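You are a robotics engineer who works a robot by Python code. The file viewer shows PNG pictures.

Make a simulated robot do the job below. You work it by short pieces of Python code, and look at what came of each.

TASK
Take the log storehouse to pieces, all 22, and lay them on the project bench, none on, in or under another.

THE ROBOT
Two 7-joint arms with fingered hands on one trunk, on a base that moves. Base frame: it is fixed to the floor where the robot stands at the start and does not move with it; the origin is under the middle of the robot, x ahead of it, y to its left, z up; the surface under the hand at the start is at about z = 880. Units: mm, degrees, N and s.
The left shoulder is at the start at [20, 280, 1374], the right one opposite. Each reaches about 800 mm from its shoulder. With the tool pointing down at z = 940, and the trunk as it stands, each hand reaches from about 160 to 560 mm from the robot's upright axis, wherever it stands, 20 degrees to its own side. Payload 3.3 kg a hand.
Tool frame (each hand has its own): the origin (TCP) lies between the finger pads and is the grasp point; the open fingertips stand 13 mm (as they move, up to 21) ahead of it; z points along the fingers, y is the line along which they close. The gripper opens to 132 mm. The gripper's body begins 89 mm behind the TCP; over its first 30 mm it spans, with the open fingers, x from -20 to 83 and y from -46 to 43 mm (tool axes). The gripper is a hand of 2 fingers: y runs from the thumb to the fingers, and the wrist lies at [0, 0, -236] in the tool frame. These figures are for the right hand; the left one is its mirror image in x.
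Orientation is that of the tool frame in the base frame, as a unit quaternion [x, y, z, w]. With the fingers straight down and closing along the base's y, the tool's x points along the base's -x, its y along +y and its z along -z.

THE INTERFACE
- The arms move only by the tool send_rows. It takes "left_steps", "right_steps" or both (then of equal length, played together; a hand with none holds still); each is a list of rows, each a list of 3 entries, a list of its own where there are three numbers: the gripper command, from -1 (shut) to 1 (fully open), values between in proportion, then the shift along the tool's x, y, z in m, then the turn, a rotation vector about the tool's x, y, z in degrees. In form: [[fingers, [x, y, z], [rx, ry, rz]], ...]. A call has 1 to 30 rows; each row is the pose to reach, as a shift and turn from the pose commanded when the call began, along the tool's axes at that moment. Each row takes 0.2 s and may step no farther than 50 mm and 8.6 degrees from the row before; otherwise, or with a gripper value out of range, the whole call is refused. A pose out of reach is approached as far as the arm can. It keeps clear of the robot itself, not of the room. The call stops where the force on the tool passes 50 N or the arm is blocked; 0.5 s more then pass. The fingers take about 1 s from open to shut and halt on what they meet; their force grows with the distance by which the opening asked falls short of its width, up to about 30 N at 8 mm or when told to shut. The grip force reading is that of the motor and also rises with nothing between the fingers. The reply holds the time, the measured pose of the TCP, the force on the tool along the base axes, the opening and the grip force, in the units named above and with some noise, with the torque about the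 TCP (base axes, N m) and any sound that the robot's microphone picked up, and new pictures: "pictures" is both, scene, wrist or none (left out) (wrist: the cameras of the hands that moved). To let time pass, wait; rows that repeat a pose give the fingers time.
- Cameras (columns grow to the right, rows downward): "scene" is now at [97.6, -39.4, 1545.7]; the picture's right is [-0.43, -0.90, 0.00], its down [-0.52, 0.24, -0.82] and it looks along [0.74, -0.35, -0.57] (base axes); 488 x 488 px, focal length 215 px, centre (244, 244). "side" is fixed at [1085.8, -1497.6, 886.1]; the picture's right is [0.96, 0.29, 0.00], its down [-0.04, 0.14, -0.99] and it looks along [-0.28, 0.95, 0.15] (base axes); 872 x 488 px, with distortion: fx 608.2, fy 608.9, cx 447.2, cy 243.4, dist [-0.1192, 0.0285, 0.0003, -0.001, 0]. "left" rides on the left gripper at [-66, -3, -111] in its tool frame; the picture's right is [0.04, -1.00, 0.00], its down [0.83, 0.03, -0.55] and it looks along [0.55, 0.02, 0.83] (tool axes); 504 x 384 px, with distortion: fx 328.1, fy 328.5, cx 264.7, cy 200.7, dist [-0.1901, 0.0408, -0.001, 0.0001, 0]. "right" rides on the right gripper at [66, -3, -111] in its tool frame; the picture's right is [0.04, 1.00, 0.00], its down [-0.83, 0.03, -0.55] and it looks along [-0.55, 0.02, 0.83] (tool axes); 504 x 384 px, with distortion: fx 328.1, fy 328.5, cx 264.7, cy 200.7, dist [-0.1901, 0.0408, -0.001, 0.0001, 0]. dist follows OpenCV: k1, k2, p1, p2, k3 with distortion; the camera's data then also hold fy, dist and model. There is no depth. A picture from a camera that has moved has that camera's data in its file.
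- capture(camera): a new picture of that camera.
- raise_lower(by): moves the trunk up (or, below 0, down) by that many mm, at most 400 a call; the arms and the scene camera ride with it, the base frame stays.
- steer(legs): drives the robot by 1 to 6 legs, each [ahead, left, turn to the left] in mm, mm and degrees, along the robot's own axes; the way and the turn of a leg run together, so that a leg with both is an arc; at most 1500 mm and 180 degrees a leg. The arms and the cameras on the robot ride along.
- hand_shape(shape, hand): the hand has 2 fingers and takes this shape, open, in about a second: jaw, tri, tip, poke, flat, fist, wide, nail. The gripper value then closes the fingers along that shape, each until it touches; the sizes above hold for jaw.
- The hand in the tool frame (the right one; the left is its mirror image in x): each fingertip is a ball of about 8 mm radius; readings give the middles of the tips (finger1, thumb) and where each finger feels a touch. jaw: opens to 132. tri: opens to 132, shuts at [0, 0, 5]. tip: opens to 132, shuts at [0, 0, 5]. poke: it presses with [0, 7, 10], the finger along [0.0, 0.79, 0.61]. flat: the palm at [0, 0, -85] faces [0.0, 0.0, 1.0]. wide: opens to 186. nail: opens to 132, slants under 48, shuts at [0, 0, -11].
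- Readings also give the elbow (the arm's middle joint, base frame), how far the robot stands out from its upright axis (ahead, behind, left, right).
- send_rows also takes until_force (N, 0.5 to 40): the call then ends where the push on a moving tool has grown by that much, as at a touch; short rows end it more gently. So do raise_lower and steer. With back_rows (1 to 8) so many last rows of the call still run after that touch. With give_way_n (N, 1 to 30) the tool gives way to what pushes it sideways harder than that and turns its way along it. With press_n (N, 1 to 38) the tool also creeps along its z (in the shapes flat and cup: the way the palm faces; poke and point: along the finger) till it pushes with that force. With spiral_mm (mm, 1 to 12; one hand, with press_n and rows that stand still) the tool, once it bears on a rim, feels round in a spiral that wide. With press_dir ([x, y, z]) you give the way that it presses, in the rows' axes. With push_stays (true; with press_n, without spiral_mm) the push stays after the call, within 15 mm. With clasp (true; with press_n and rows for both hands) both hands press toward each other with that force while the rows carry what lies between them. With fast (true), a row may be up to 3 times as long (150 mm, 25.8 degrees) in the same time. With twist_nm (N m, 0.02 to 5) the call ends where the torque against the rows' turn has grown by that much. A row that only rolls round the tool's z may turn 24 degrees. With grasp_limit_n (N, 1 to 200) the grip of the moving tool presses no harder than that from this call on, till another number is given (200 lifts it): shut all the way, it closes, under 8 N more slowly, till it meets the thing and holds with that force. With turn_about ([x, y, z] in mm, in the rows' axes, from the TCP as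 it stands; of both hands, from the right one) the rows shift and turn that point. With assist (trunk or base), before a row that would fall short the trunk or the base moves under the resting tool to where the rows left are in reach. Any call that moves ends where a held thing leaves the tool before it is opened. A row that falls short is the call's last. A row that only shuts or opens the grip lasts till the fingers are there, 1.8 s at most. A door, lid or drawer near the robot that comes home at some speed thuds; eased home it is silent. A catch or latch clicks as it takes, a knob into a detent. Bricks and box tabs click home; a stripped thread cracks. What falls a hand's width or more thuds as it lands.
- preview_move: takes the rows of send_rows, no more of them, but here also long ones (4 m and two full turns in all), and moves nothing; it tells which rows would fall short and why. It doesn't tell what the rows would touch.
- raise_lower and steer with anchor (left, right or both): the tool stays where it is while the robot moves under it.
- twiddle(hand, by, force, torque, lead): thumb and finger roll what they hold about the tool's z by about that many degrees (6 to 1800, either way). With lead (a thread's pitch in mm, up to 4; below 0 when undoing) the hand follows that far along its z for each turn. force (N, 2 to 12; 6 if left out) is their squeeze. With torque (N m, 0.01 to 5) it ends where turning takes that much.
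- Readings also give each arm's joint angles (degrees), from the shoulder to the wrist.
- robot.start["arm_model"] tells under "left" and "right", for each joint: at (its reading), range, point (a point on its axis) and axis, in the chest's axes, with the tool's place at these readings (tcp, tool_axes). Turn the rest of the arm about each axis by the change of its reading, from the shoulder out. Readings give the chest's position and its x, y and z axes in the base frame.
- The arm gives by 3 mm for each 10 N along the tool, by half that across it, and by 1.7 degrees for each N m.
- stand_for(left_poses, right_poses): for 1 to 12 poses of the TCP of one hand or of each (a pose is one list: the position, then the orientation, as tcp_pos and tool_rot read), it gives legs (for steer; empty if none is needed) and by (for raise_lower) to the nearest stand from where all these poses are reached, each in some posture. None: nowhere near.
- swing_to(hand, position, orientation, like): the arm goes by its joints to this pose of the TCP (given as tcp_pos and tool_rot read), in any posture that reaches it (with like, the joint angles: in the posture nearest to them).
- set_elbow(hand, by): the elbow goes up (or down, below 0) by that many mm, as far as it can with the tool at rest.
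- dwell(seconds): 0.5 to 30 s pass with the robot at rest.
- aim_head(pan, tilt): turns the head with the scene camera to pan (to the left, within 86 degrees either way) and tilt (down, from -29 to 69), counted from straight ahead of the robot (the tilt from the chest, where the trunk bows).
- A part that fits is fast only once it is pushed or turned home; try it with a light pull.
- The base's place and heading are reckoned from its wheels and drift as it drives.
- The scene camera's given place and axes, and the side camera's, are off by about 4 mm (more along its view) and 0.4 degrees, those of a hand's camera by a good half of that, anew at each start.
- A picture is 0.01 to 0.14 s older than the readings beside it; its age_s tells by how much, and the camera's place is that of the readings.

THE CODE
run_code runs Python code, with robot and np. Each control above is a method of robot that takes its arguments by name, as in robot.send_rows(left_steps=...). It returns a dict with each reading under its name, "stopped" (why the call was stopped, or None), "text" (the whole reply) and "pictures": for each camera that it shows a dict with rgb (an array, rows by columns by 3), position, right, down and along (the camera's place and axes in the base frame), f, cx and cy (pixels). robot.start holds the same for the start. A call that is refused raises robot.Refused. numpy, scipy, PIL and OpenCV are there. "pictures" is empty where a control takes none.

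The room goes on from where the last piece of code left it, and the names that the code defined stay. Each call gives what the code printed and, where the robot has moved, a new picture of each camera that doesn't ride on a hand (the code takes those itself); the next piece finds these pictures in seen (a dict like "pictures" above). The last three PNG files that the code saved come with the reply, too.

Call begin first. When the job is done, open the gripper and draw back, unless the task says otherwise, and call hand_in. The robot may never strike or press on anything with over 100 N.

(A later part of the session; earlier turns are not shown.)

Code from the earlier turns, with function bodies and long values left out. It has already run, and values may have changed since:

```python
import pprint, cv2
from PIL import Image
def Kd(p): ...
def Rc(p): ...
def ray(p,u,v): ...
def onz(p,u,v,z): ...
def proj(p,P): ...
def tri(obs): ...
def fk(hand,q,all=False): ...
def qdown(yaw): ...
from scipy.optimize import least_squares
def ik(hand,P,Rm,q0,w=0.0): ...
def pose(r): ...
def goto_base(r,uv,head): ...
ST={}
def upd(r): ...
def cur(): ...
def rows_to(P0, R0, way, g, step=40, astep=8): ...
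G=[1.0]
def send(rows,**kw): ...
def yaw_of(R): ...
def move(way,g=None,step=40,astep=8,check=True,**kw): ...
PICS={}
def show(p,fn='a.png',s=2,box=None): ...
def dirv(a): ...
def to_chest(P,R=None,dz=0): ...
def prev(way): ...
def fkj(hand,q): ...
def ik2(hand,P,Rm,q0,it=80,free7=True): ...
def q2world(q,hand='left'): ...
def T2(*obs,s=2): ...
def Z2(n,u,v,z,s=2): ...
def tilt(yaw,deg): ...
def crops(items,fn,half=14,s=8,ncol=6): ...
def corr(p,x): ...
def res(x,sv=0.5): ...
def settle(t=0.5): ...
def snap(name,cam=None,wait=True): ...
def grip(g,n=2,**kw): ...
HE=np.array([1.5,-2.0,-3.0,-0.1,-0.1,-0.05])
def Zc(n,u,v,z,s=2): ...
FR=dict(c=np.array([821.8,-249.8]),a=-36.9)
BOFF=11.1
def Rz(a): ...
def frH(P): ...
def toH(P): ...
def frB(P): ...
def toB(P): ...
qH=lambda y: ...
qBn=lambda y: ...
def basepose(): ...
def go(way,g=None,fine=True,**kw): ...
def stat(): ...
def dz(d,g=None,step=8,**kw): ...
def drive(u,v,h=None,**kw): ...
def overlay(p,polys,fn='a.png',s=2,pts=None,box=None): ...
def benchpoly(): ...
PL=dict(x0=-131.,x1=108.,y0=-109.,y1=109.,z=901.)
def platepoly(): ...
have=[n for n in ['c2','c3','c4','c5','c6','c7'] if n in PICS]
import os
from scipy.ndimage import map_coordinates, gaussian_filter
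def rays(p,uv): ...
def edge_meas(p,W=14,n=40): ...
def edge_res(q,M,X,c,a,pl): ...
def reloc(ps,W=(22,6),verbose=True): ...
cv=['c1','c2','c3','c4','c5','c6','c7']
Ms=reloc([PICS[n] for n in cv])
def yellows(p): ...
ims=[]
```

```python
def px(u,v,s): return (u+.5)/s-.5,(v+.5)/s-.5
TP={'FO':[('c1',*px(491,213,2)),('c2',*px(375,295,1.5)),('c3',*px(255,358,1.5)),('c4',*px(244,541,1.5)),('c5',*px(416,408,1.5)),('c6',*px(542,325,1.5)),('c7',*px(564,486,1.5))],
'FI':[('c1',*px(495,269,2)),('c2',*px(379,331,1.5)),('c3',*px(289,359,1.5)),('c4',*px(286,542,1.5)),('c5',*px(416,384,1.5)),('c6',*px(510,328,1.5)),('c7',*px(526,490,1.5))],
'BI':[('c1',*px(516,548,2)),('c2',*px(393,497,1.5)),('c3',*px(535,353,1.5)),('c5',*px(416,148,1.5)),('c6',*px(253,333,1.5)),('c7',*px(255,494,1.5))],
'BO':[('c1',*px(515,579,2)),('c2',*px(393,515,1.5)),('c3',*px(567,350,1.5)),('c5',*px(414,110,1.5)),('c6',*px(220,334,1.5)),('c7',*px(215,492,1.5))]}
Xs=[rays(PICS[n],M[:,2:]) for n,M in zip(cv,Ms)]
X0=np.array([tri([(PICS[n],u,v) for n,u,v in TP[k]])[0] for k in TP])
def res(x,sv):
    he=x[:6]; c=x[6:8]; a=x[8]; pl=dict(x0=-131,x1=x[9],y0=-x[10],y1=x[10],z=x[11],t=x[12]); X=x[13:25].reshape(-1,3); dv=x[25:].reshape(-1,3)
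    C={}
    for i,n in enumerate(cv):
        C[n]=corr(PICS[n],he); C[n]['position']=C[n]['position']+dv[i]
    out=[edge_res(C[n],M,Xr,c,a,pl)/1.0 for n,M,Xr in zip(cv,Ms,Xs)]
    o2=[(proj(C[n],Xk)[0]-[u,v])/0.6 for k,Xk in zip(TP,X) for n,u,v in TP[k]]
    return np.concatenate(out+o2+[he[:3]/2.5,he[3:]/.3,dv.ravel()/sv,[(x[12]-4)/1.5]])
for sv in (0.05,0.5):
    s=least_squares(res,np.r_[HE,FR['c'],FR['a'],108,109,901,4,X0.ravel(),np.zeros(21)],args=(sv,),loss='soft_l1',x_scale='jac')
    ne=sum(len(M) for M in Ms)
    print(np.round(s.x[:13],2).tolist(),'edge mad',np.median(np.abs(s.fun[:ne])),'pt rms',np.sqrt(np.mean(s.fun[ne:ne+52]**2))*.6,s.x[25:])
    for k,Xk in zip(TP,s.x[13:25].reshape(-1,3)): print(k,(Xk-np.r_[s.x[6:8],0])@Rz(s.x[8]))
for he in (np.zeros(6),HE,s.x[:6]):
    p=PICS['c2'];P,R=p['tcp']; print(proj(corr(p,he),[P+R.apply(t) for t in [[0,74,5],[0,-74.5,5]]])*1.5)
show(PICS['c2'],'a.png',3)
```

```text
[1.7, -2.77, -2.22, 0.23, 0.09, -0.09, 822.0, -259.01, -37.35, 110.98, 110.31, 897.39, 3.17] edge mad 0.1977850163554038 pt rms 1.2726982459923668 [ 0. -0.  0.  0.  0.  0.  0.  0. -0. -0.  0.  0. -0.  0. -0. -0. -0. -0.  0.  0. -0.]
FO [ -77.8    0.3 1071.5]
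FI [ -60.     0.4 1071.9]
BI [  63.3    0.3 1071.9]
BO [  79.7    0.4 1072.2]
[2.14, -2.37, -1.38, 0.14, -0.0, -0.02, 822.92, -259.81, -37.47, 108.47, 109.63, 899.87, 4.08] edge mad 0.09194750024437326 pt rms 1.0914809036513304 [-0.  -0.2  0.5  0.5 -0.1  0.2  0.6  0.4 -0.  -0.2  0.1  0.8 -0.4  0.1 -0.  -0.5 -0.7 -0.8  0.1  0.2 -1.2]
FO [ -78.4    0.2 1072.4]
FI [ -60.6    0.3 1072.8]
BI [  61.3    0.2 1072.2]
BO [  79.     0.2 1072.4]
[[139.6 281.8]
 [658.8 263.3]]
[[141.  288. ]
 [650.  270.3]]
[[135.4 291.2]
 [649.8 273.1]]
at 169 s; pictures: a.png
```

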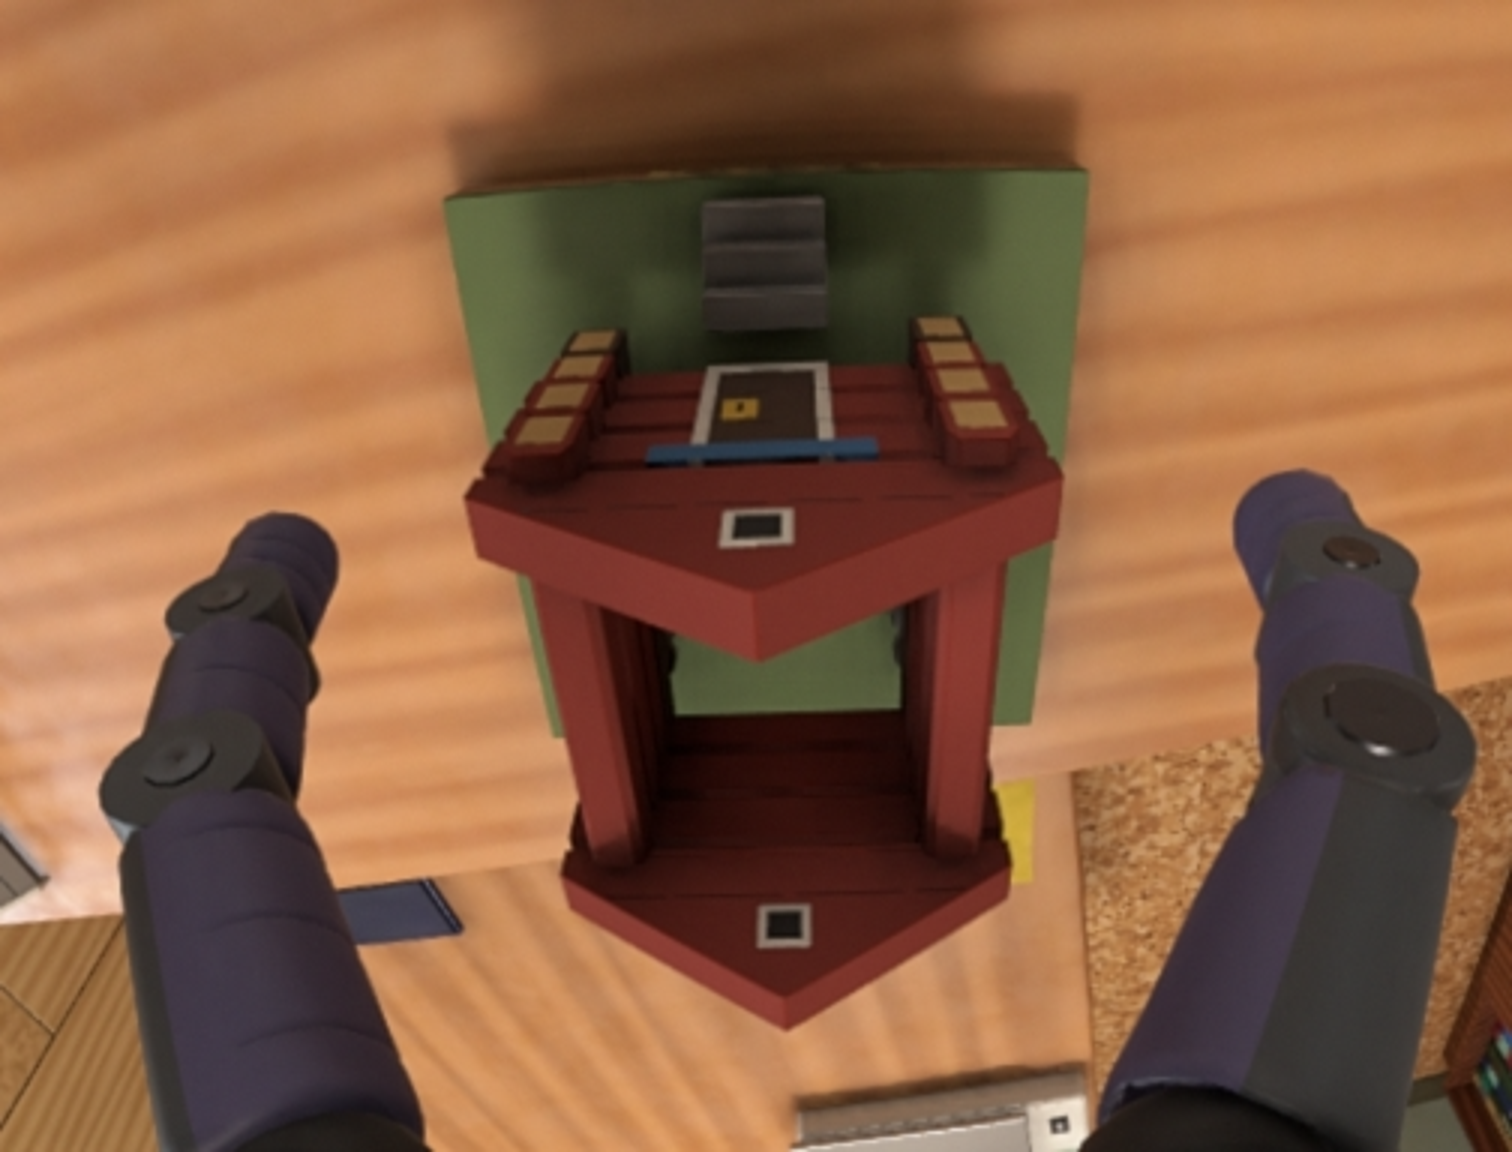

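```python
HE=s.x[:6].copy(); PL.update(x0=-131.3,x1=108.2,y0=-109.6,y1=109.6,z=899.9,t=4.1)
Ms=reloc([PICS[n] for n in cv],W=(6,))
FRc={'c':FR['c'].copy(),'a':FR['a']}
def onplaneH(p,u,v,ax,val):
    q=corr(p,HE); o=toH(q['position']); r=ray(q,u,v)@Rz(FR['a']); return o+r*(val-o[ax])/r[ax]
for n in ['c4','c7']:
    for c,a in yellows(PICS[n]):
        if 150<c[0]<400 and 130<c[1]<230:
            sg=(1 if c[0]>260 else -1)*(1 if n=='c4' else -1); print(n,c,a,onplaneH(PICS[n],*c,0,69.8*sg))
# front view f2 in its own frame
FR['c']=np.array([821.8,-249.8]);FR['a']=-36.9
reloc([PICS[n] for n in ['r1','l1','f1']],W=(8,5)); FR0={'c':FR['c'].copy(),'a':FR['a']}
oldH=lambda p:dict(corr(p,HE),position=toH(corr(p,HE)['position']),**{k:corr(p,HE)[k]@Rz(FR['a']) for k in('right','down','along')})
F2=oldH(PICS['f2']);F1=oldH(PICS['f1'])
FR.update(FRc); C2=oldH(PICS['c2']); C1=oldH(PICS['c1'])
f2pts=[(365,265),(356,318),(347,378),(338,445),(668,252),(680,305),(690,366),(701,432)]
c2pts=[(592,342),(580,367),(563,396),(544,431),(940,327),(950,353),(962,380),(976,414)]
for a,b in zip(f2pts,c2pts): print(tri([(F2,*px(*a,2)),(C2,*px(*b,3))]))
print('steps',[tri([(F2,*px(*a,2)),(C2,*px(*b,3))]) for a,b in [((459,249),(704,332)),((573,245),(827,328)),((457,222),(703,299)),((571,218),(827,295)),((451,130),(702,208)),((569,126),(825,205))]])
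```

```text
reloc shift [0.1 0. ] da -0.21 n [ 31  52 137 148] edge res [-0.3  0.1  0.1 -0.1] mad 0.23
c4 [356.9 173.2] 148 [ 69.8  76.8 951.4]
c4 [190.2 177.5] 135 [-69.8  74.  947.5]
c4 [363.8 188.8] 149 [ 69.8  75.9 974.8]
c4 [184.  192.9] 156 [-69.8  74.4 972.6]
c4 [372.3 206.3] 197 [ 69.8  76.1 999.1]
c4 [177.3 210.2] 202 [-69.8  74.4 996.2]
c7 [340.1 143.7] 153 [-69.8 -75.3 950.2]
c7 [174.  149.7] 160 [ 69.8 -76.3 953.2]
c7 [345.8 156.8] 151 [-69.8 -74.4 973.5]
c7 [166.9 163.4] 146 [ 69.8 -75.7 977.4]
c7 [353.1 171.8] 196 [-69.8 -74.4 998.2]
c7 [159.  178.2] 182 [  69.8  -75.5 1000.6]
c7 [206.2 229.7] 41 [ 69.8  59.3 889.7]
reloc shift [-0.3 -0.5] da -0.30 n [ 6 15 44 50] edge res [-2.   0.2 -0.3  0.2] mad 0.53
(array([-90.1, -54.7, 940.3]), [array([-0.7,  0. ]), array([0.5, 0.1])])
(array([-90.3, -54.6, 963.7]), [array([-0.1, -0. ]), array([0., 0.])])
(array([-90.5, -54.8, 987.4]), [array([-0.2, -0. ]), array([0.1, 0. ])])
(array([ -90.3,  -55. , 1010.8]), [array([-0.2,  0. ]), array([0.2, 0. ])])
(array([-90. ,  54. , 939.3]), [array([ 0.8, -0.1]), array([-0.6,  0.1])])
(array([-89.5,  54.4, 962.5]), [array([-0.,  0.]), array([-0.,  0.])])
(array([-90.4,  54.1, 987.1]), [array([ 0.1, -0. ]), array([-0.1,  0. ])])
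(array([ -90. ,   54.3, 1010. ]), [array([-0.1,  0. ]), array([ 0., -0.])])
steps [(array([-89.7, -20.4, 934.6]), [array([ 0.4, -0. ]), array([-0.3,  0. ])]), (array([-89.3,  19.6, 934.4]), [array([-0.6,  0. ]), array([ 0.4, -0. ])]), (array([-99.4, -20.1, 930.8]), [array([ 0.3, -0. ]), array([-0.3,  0. ])]), (array([-98.9,  19.4, 930.5]), [array([ 0.1, -0. ]), array([-0.1,  0. ])]), (array([-124.5,  -20. ,  912.5]), [array([ 0.4, -0. ]), array([-0.3,  0. ])]), (array([-123.6,   19.6,  911.7]), [array([ 0.6, -0.1]), array([-0.5,  0.1])])]
at 169 s; pictures: none, as the robot has not moved
```

```python
import inspect
def edge_meas(p,W=14,n=40):
    q=corr(p,HE); im=gaussian_filter(p['rgb'].astype(float),(0.6,0.6,0)); gr=(im[...,1]-im[...,0])/(im[...,1]+im[...,0]+10); br=im[...,0]
    gb=(im[...,1]-im[...,2])/(im[...,1]+im[...,2]+10); dg=im[...,1]-im[...,0]
    out=[]; cam=toH(q['position'])
    E=[(0,PL['x0'],-1),(0,PL['x1'],1),(1,PL['y0'],-1),(1,PL['y1'],1)]
    for k,(ax,c,sg) in enumerate(E):
        lo,hi=(PL['y0'],PL['y1']) if ax==0 else (PL['x0'],PL['x1'])
        face=sg*(cam[ax]-c)>0
        z=PL['z']-(PL['t'] if face else 0)
        ts=np.linspace(lo+6,hi-6,n); A=np.zeros((n,3));A[:,ax]=c;A[:,1-ax]=ts;A[:,2]=z; Bq=A.copy();Bq[:,ax]+=sg
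        a=proj(q,[frH(x) for x in A]); b=proj(q,[frH(x) for x in Bq])
        for ai,bi in zip(a,b):
            d=(bi-ai)/np.linalg.norm(bi-ai); s=np.arange(-W-4,W+4.01,0.5); pts=ai+np.outer(s,d)
            ok=(pts[:,0]>1)&(pts[:,0]<502)&(pts[:,1]>1)&(pts[:,1]<382)
            if ok.sum()<24: continue
            pts=pts[ok]; smp=lambda A_:map_coordinates(A_,pts[:,::-1].T,order=1)
            g,bb,gg,y=smp(gr),smp(br),smp(dg),smp(gb)
            idx=[i for i in range(7,len(g)-8) if g[i]>-0.05>=g[i+1] and g[i-7:i-4].min()>0.015 and g[i+5:i+8].max()<-0.1 and g[i+5:i+8].min()>-0.36 and bb[i+7]>40 and y[i+7]>0.1]
            if len(idx)!=1: continue
            i=idx[0]; mid=(gg[i-6]+gg[i+6])/2
            js=[j for j in range(i-6,i+6) if gg[j]>mid>=gg[j+1]]
            if not js: continue
            j=js[0]; f=(gg[j]-mid)/(gg[j]-gg[j+1]); out.append((k,face,*(pts[j]+f*(pts[j+1]-pts[j]))))
    return np.array(out).reshape(-1,4)
FR.update(FRc); reloc([PICS[n] for n in cv],W=(6,)); FRc={'c':FR['c'].copy(),'a':FR['a']}
for n in cv:
    FR['c']=FRc['c']+[6,-8];FR['a']=FRc['a']+1; print(n,end=' '); reloc(PICS[n]); print('   err',(FR['c']-FRc['c'])@Rz(FR['a'])[:2,:2],round(FR['a']-FRc['a'],2))
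FR['c']=FRc['c'].copy();FR['a']=FRc['a']
def box(x0,x1,y0,y1,z,fr=None): 
    fr=fr or frH
    return [fr([x,y,z]) for x,y in [(x0,y0),(x1,y0),(x1,y1),(x0,y1),(x0,y0)]]
def gable(x): return [frH([x,y,z]) for y,z in [(-75,1011),(-75,1023),(0,1072),(75,1023),(75,1011),(-75,1011)]]
overlay(PICS['c2'],[gable(-78.8),gable(60.8),box(-90,90,45.5,63.5,1020),box(-90,90,-63.5,-45.5,1020),platepoly()],'a.png',3);
```

```text
reloc shift [-0. -0.] da -0.02 n [118  86 157 179] edge res [-0.2  0.4 -0.  -0. ] mad 0.28
c1 reloc shift [-9.7  2.7] da -1.09 n [31  3 28 34] edge res [ 0.1 -0.5  0.   0. ] mad 0.07
   err [-0. -0.] -0.09
c2 reloc shift [-10.1   2.4] da -1.02 n [38  2 15 32] edge res [-0.   0.3 -0.1  0. ] mad 0.09
   err [-0.4 -0.3] -0.02
c3 reloc shift [-9.9  2. ] da -0.90 n [ 9 10  0 40] edge res [-0. -0. nan  0.] mad 0.11
   err [-0.3 -0.7] 0.1
c4 reloc shift [-9.2  2.9] da -0.98 n [12 11  0 40] edge res [ 0.4 -0.5  nan -0. ] mad 0.12
   err [0.4 0.2] 0.02
c5 reloc shift [-9.   2.9] da -0.94 n [ 2 40 31 33] edge res [ 5.5 -0.1 -0.1  0.1] mad 0.09
   err [0.6 0.1] 0.06
c6 reloc shift [-9.9  3.5] da -1.03 n [14  9 40  0] edge res [-0.2  0.3 -0.   nan] mad 0.09
   err [-0.2  0.8] -0.03
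c7 reloc shift [-9.6  2.6] da -0.91 n [16 11 40  0] edge res [-0.1  0.2 -0.   nan] mad 0.08
   err [ 0.1 -0.1] 0.09
at 169 s; pictures: a.png
```

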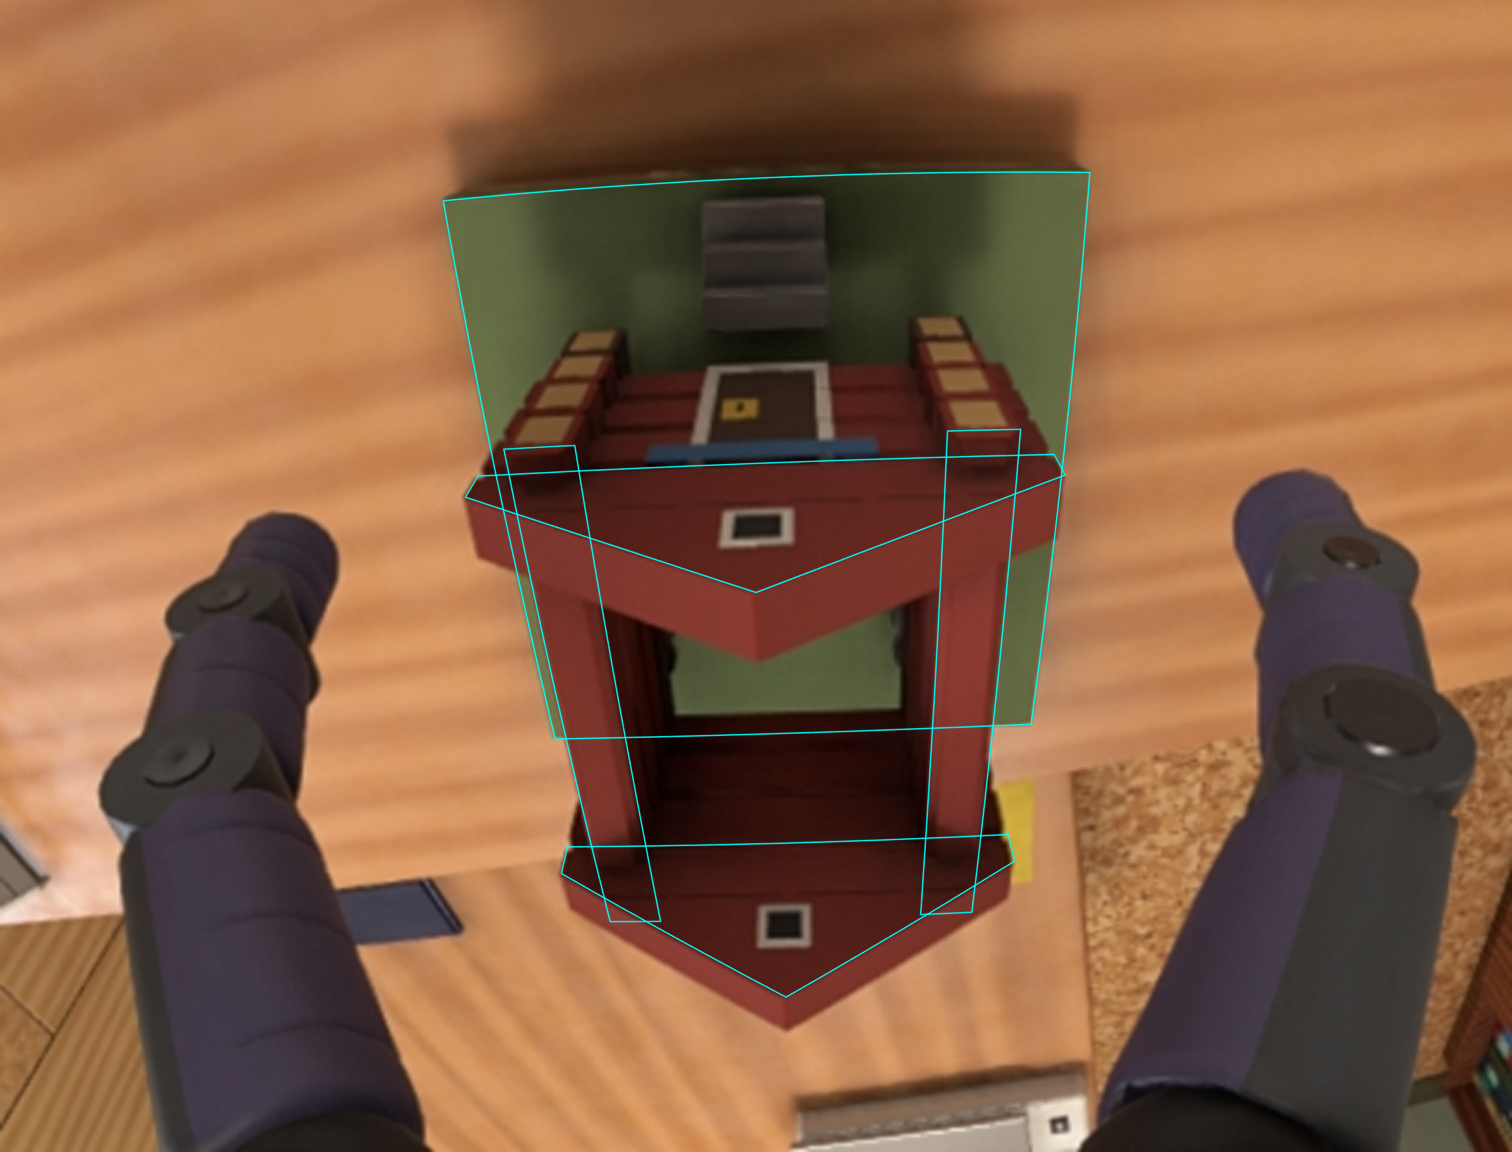

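```python
def turn_way(P,y0,y1,fr=qH):
    return None
def goH(P,y,**kw): return go([(frH(P),qH(y))],**kw)
def align(P,R,tol=0.9,n=4):
    # small corrections; mainly across the closing direction
    for i in range(n):
        settle(); Pc,Rc_=cur(); e=R.inv().apply(P-Pc); ea=np.degrees((Rc_.inv()*R).magnitude())
        if abs(e[1])<tol and abs(e[0])<2 and abs(e[2])<1.5 and ea<0.6: break
        r=move([(Pc+(P-Pc)*0.8,R)],check=False)
        if r['stopped']: break
    else: settle()
    return R.inv().apply(P-cur()[0])
def sidecrop(fn,s=5,box=(405,185,605,350)):
    D=snap('side','side',False); show(D,fn,s,box)
def approach(Ph,y,g=-0.45,up=28):
    P=frH(Ph);R=qH(y)
    go([(P+[0,0,up],R)],g=g,fine=False); align(P+[0,0,up],R,1.5,2)
    r=dz(P[2]-cur()[0][2],step=5,until_force=3)
    if r['stopped']: stat(); raise RuntimeError('touch on approach')
    e=align(P,R); print('align err',e); stat()
def close(F=12):
    grip(-1,2,grasp_limit_n=F); settle(1.5); stat(); print(ST['left_fingertips'],'mean F',ST['left_mean force'])
goH([0,-60,1150],0,fine=False); goH([-60,0,1150],90,fine=False)
approach([-69.6,0,1062],90)
p=snap('x'); show(p,'a.png'); sidecrop('b.png')
```

```text
align err [ 1.2 -0.5  0.8]
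H [ -70.1    1.2 1062.8] B [-68.5  14.7] yawH 89.9 q [141.7, 23.4, 112.6, 116.1, 30.2, 24.2, -10.1] F [0.1, -0.5, 0.3] T [0.01, 0.04, -0.04] gap 35.3 grip 0.0
at 187 s; pictures: scene, side, a.png, b.png
```

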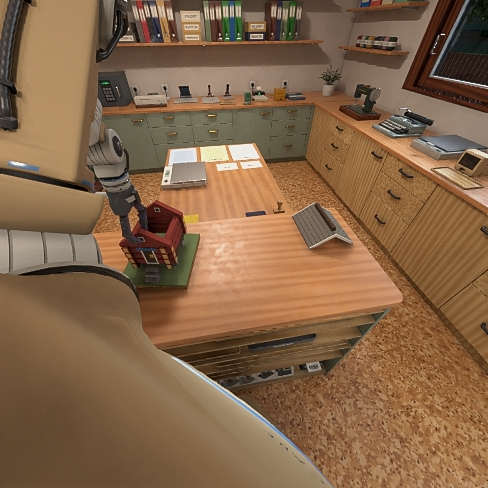

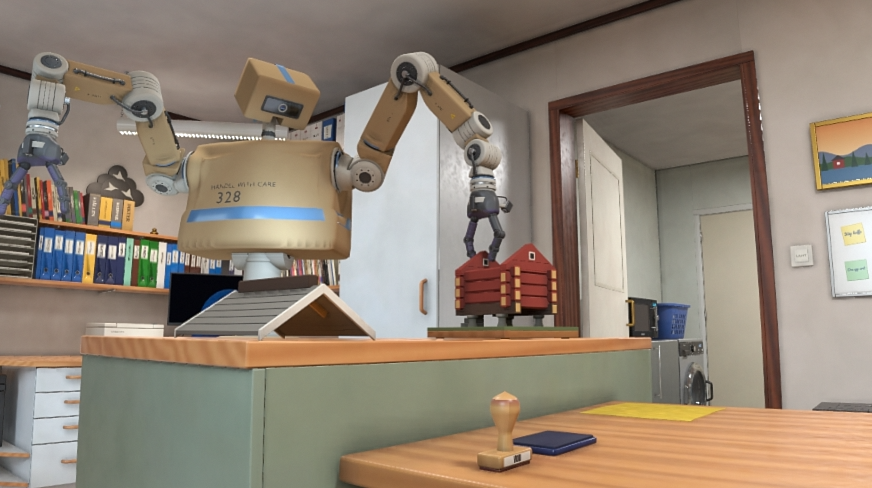

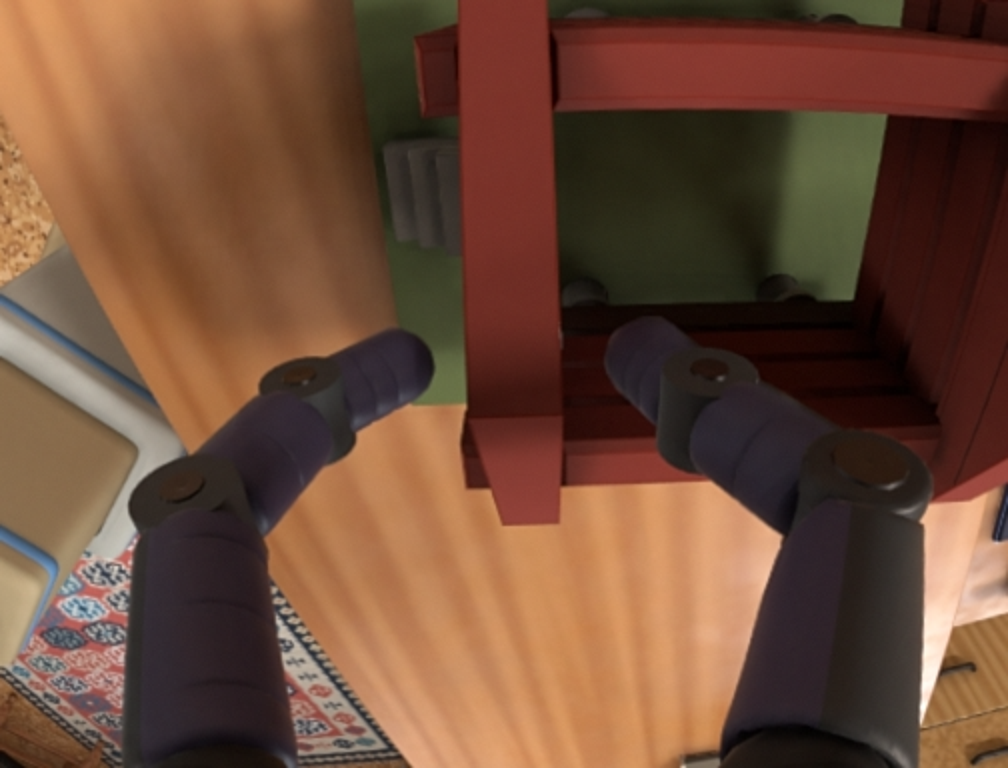

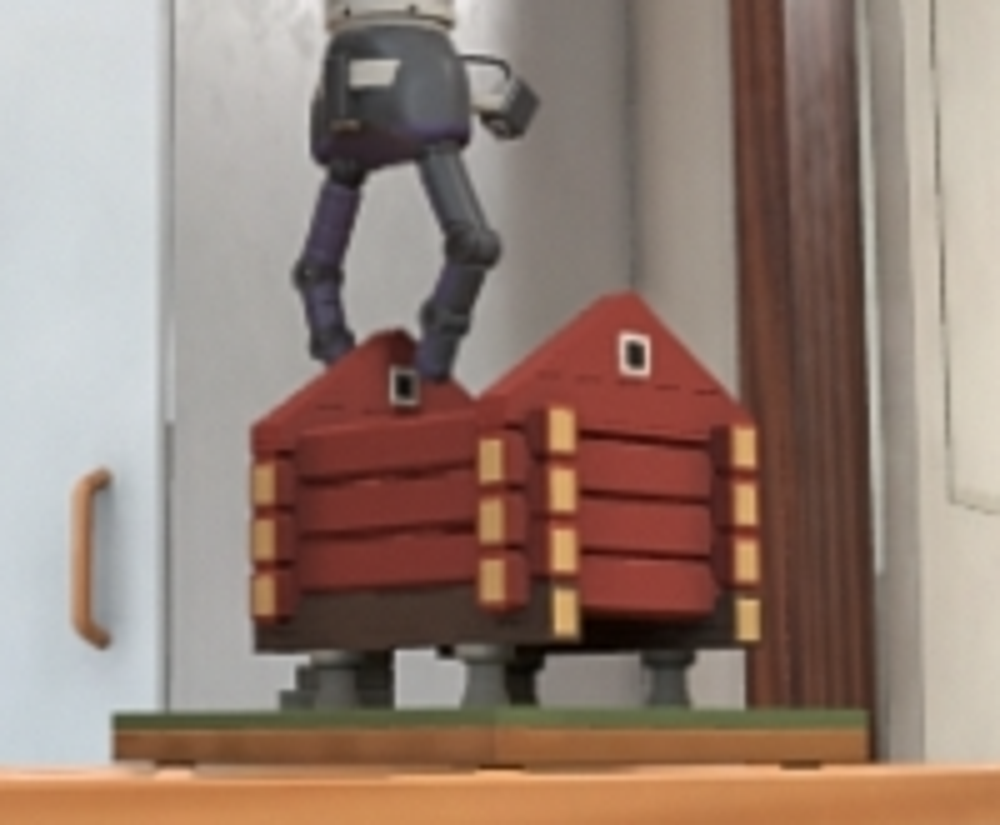

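```python
def close(F=10,w=18):
    g0=(w+2)/66-1
    rows=[[g,[0,0,0],[0,0,0]] for g in (g0+0.08,g0,g0-0.08,g0-0.14)]
    send(rows,grasp_limit_n=F); G[0]=-1; send([[-1,[0,0,0],[0,0,0]]]*2); settle(1.5); stat(); print(ST['left_fingertips'],'mean F',ST['left_mean force'])
close()
p=snap('x',wait=False); show(p,'a.png')
r=dz(18,step=3,until_force=4); settle(1); stat(); print(ST['left_fingertips'],'mean F',ST['left_mean force'])
p=snap('x',wait=False); show(p,'b.png'); sidecrop('c.png')
```

```text
H [ -70.1    1.2 1062.7] B [-68.5  14.7] yawH 89.9 q [141.7, 23.4, 112.6, 116.1, 30.2, 24.2, -10.1] F [-0.5, 0.8, -0.7] T [0.02, 0.01, 0.01] gap 18.0 grip 10.4
[[-0.5, 13.2, 4.6], [-0.4, -14.7, 4.5]] mean F [-0.09, -0.1, -0.01]
H [ -69.     0.6 1080.9] B [-67.6  13.8] yawH 89.9 q [143.7, 21.3, 110.8, 116.0, 30.9, 27.2, -9.9] F [0.5, 0.2, -1.4] T [-0.01, 0.03, -0.01] gap 18.0 grip 10.3
[[-0.5, 13.2, 4.6], [-0.4, -14.7, 4.5]] mean F [0.03, 0.12, -0.73]
at 194 s; pictures: scene, side, a.png, b.png, c.png
```

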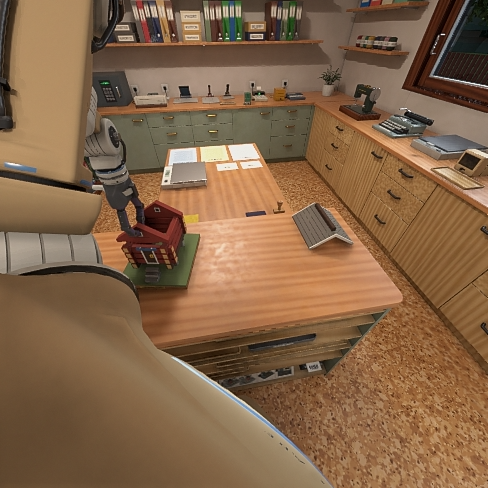

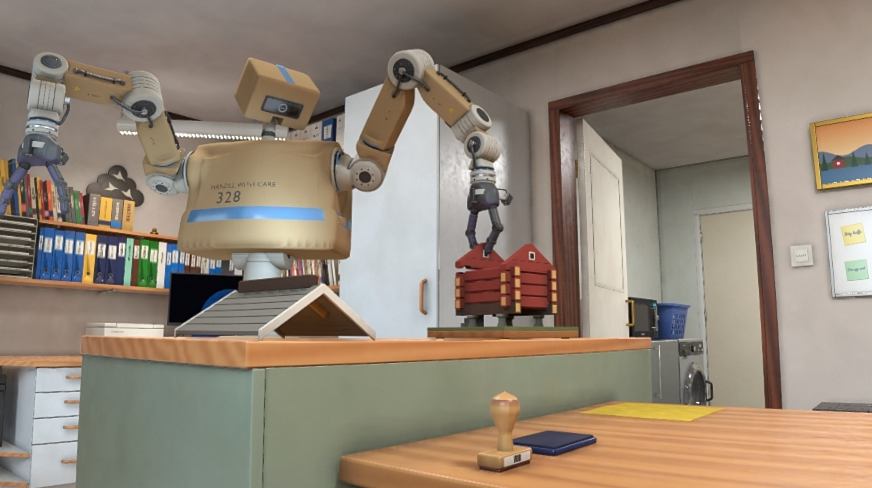

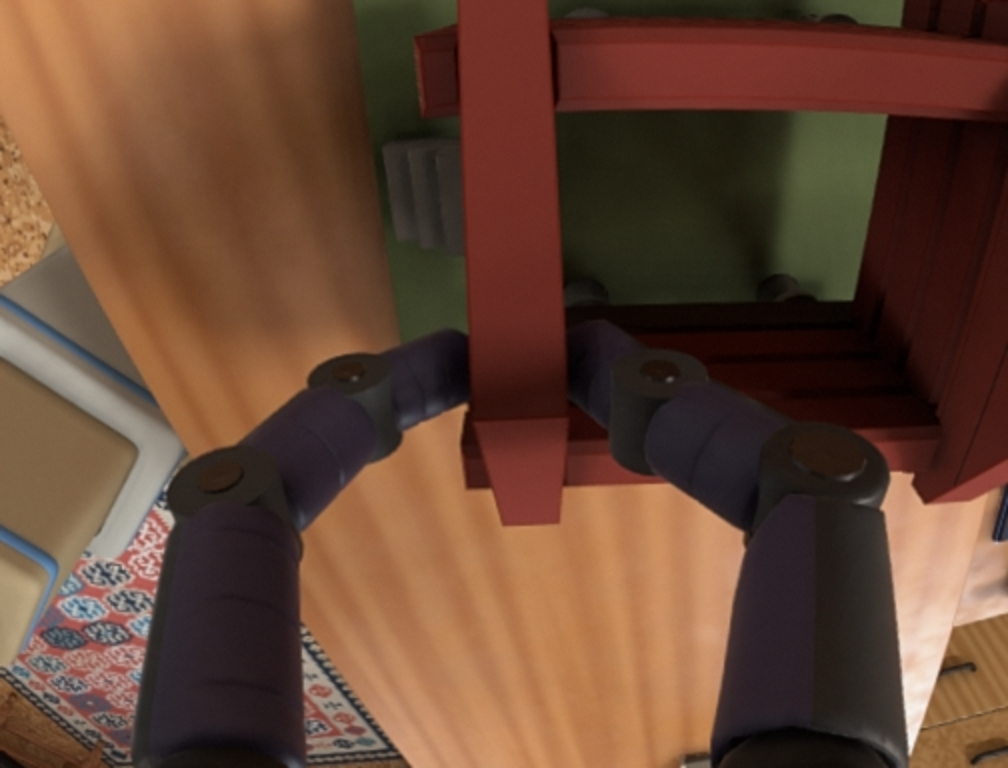

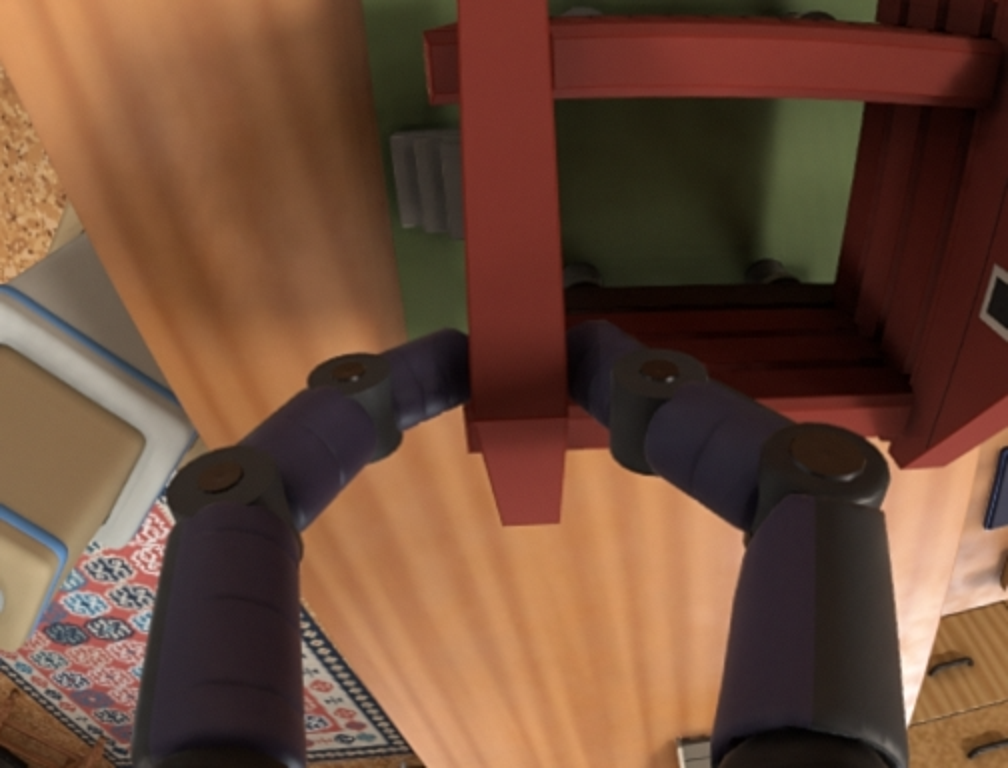

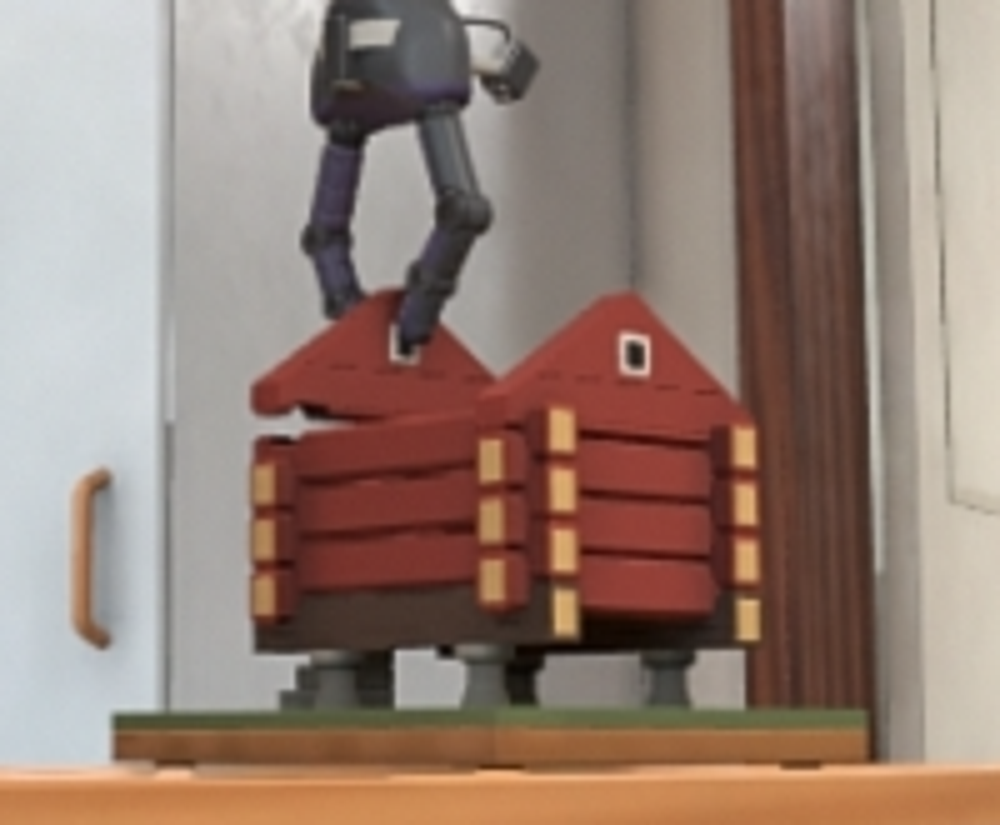

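```python
PLACED={'roof':(47,-624)}
def rot_to(yB,P=None):
    # turn the tool to a bench yaw without passing joint 7's stop
    Pc,R=cur(); P=Pc if P is None else P
    y0=(yaw_of(R)-FR['a']-BOFF+120)%360-120   # in -120..240
    n=int(abs(yB-y0)//100)+1
    return [(Pc+(P-Pc)*i/n,qBn(y0+(yB-y0)*i/n)) for i in range(1,n+1)]
def carry(u,v,base,zsafe,yB=180):
    settle(); P,R=cur()
    if P[2]<zsafe: dz(zsafe-P[2],step=15)
    settle(); P,R=cur()
    b=basepose(); d=np.array([base[0]-b[0],base[1]-b[1]])
    T=frB([u-d[0],v-d[1],max(P[2],zsafe)])
    go(rot_to(yB,T),fine=False,step=30)
    if np.linalg.norm(d)>15:
        r=drive(*base)
        if r['stopped']: raise RuntimeError('drive stopped')
    settle(); print('base',basepose(),'gap',ST['left_finger_gap'])
def setdown(name,u,v,zc,yB=180,gopen=-0.55,up=70):
    go([(frB([u,v,cur()[0][2]]),qBn(yB)),(frB([u,v,zc+12]),qBn(yB))],fine=False,step=25); settle()
    P=cur()[0]; r=dz(zc-7-P[2],step=1.5,until_force=2); settle(); stat(); print('contact z %.1f expected %.1f'%(cur()[0][2],zc),ST['left_mean force'])
    if not r['stopped'] or abs(cur()[0][2]-zc)>5: raise RuntimeError('unexpected contact')
    PLACED[name]=tuple(np.round(toB(cur()[0])[:2]))
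    gnow=ST['left_finger_gap']/66-1
    G[0]=gopen; send([[float(g),[0,0,0],[0,0,0]] for g in (gnow-0.04,gnow+0.03,(gnow+gopen)/2+0.02,gopen,gopen)]); settle()
    dz(24,step=6); dz(up-24,step=15); settle()
carry(30,295,(-655,60),1135)
setdown('gableF',30,295,931.7,up=90)
p=snap('x'); overlay(p,[benchpoly(),platepoly()],'a.png'); sidecrop('b.png',4,(420,220,680,360))
```

```text
base [-656.4   57.1  -54.5] gap 15.7
STOPPED: stopped in row 12 (left hand): the force on the tool changed by as much as was asked; the commanded pose now lies on the row's line, as far along as the tool got
H [-26.4 296.8 928.2] B [ 31.2 296.3] yawH -168.7 q [124.4, 57.2, 140.3, 75.5, 11.6, 31.6, 85.7] F [1.0, 0.4, 0.4] T [-0.02, 0.0, 0.04] gap 15.2 grip 9.5
contact z 928.2 expected 931.7 [0.1, 0.34, 0.96]
at 215 s; pictures: scene, side, a.png, b.png
```

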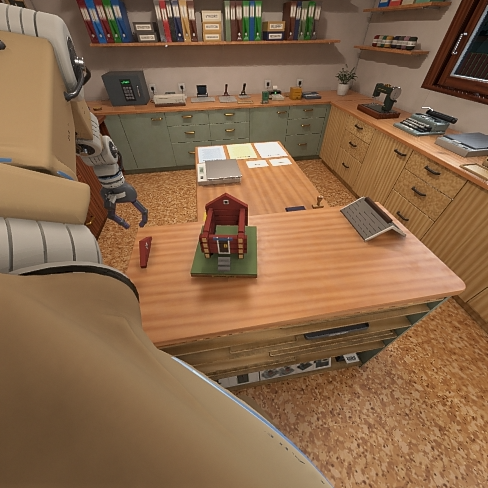

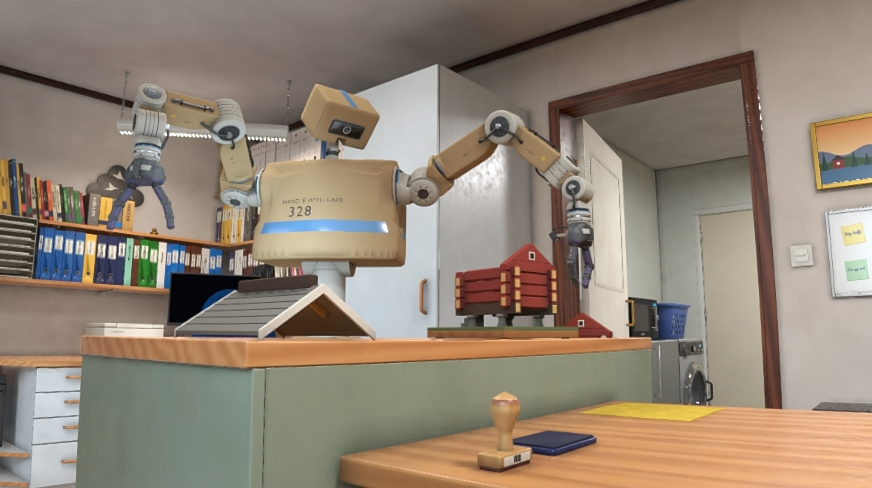

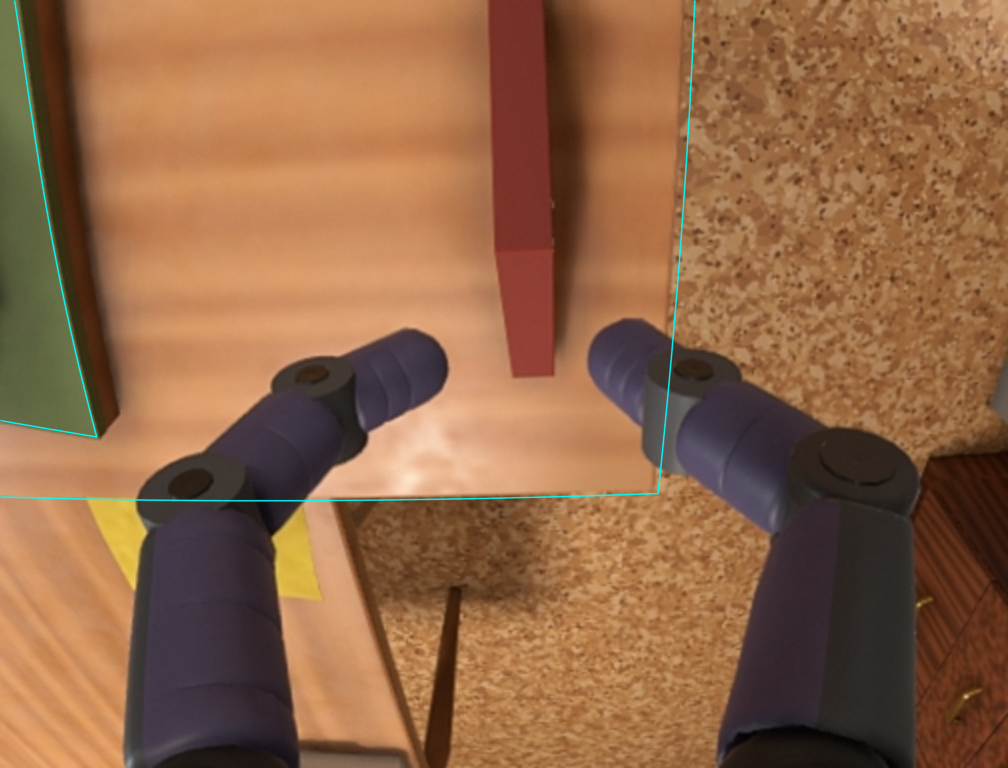

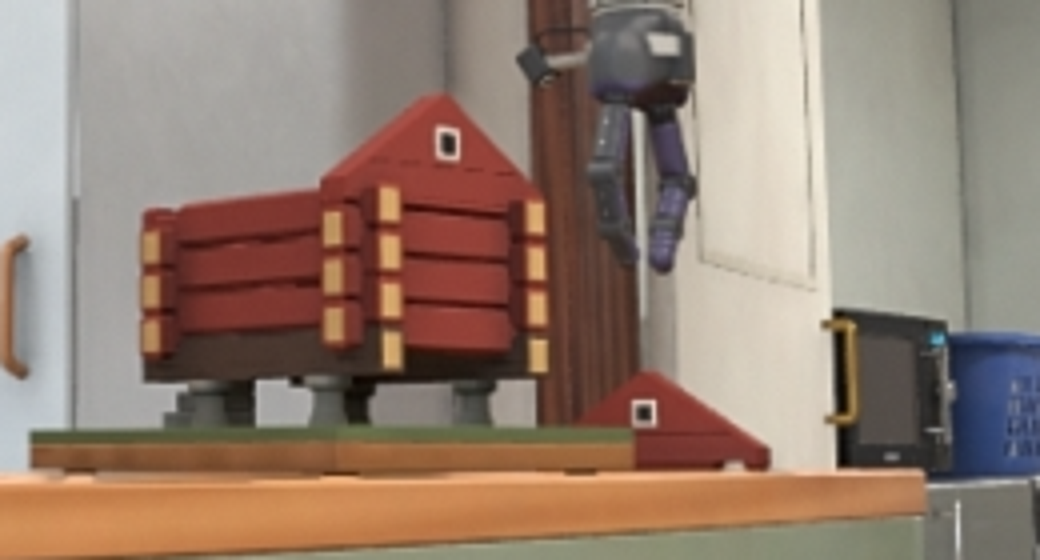

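```python
def home(base=(-652,-170),zv=1140,xv=-90):
    settle(); P,R=cur()
    if P[2]<zv-5: dz(zv-P[2],step=25); settle()
    b=basepose(); d=np.array([base[0]-b[0],base[1]-b[1]])
    Tb=toB(frH([xv,0,zv])); 
    go(rot_to(169,frB([Tb[0]-d[0],Tb[1]-d[1],zv])),g=0.6,fine=False)
    if np.linalg.norm(d)>15:
        r=drive(*base,h=-54.7)
        if r['stopped']: raise RuntimeError('drive stopped')
    go([(frH([xv,0,zv]),qH(180))],fine=False)
    p=snap('home'); reloc(p); print('base',basepose()); return p
def liftout(h=18):
    r=dz(h,step=3,until_force=4); settle(1); print('lifted',toH(cur()[0]),'gap',ST['left_finger_gap'],'mean F',ST['left_mean force'])
    if r['stopped']: raise RuntimeError('resistance on lift')
p=home((-648,-125)); overlay(p,[platepoly(),gable(60.8)],'a.png')
goH([40,0,1130],90,fine=False,g=-0.45)
approach([70,0,1062],90)
close(); liftout()
p=snap('x',wait=False); show(p,'b.png'); sidecrop('c.png')
```

```text
reloc shift [ 0.6 -1.8] da -0.17 n [38  3 34 35] edge res [ 0.1 -0.5  0.1 -0.1] mad 0.13
base [-640.9 -124.8  -54.1]
align err [-1.2  0.3 -0.1]
H [  70.3   -1.2 1061.9] B [ 68.7 -14.7] yawH 90.4 q [125.9, 31.2, 124.4, 73.6, 43.0, 42.2, 19.4] F [-0.2, 0.1, -0.1] T [0.01, -0.01, 0.02] gap 35.9 grip 0.0
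H [  70.4   -1.2 1061.7] B [ 68.8 -14.7] yawH 90.4 q [125.9, 31.2, 124.4, 73.6, 43.0, 42.2, 19.4] F [0.2, 0.5, 0.0] T [0.0, -0.04, 0.0] gap 16.8 grip 9.9
[[0.0, 14.6, 4.1], [1.0, -14.9, 3.7]] mean F [0.07, -0.03, 0.0]
lifted [  70.    -0.4 1078.6] gap 16.7 mean F [-0.18, 0.14, -0.3]
at 241 s; pictures: scene, side, a.png, b.png, c.png
```

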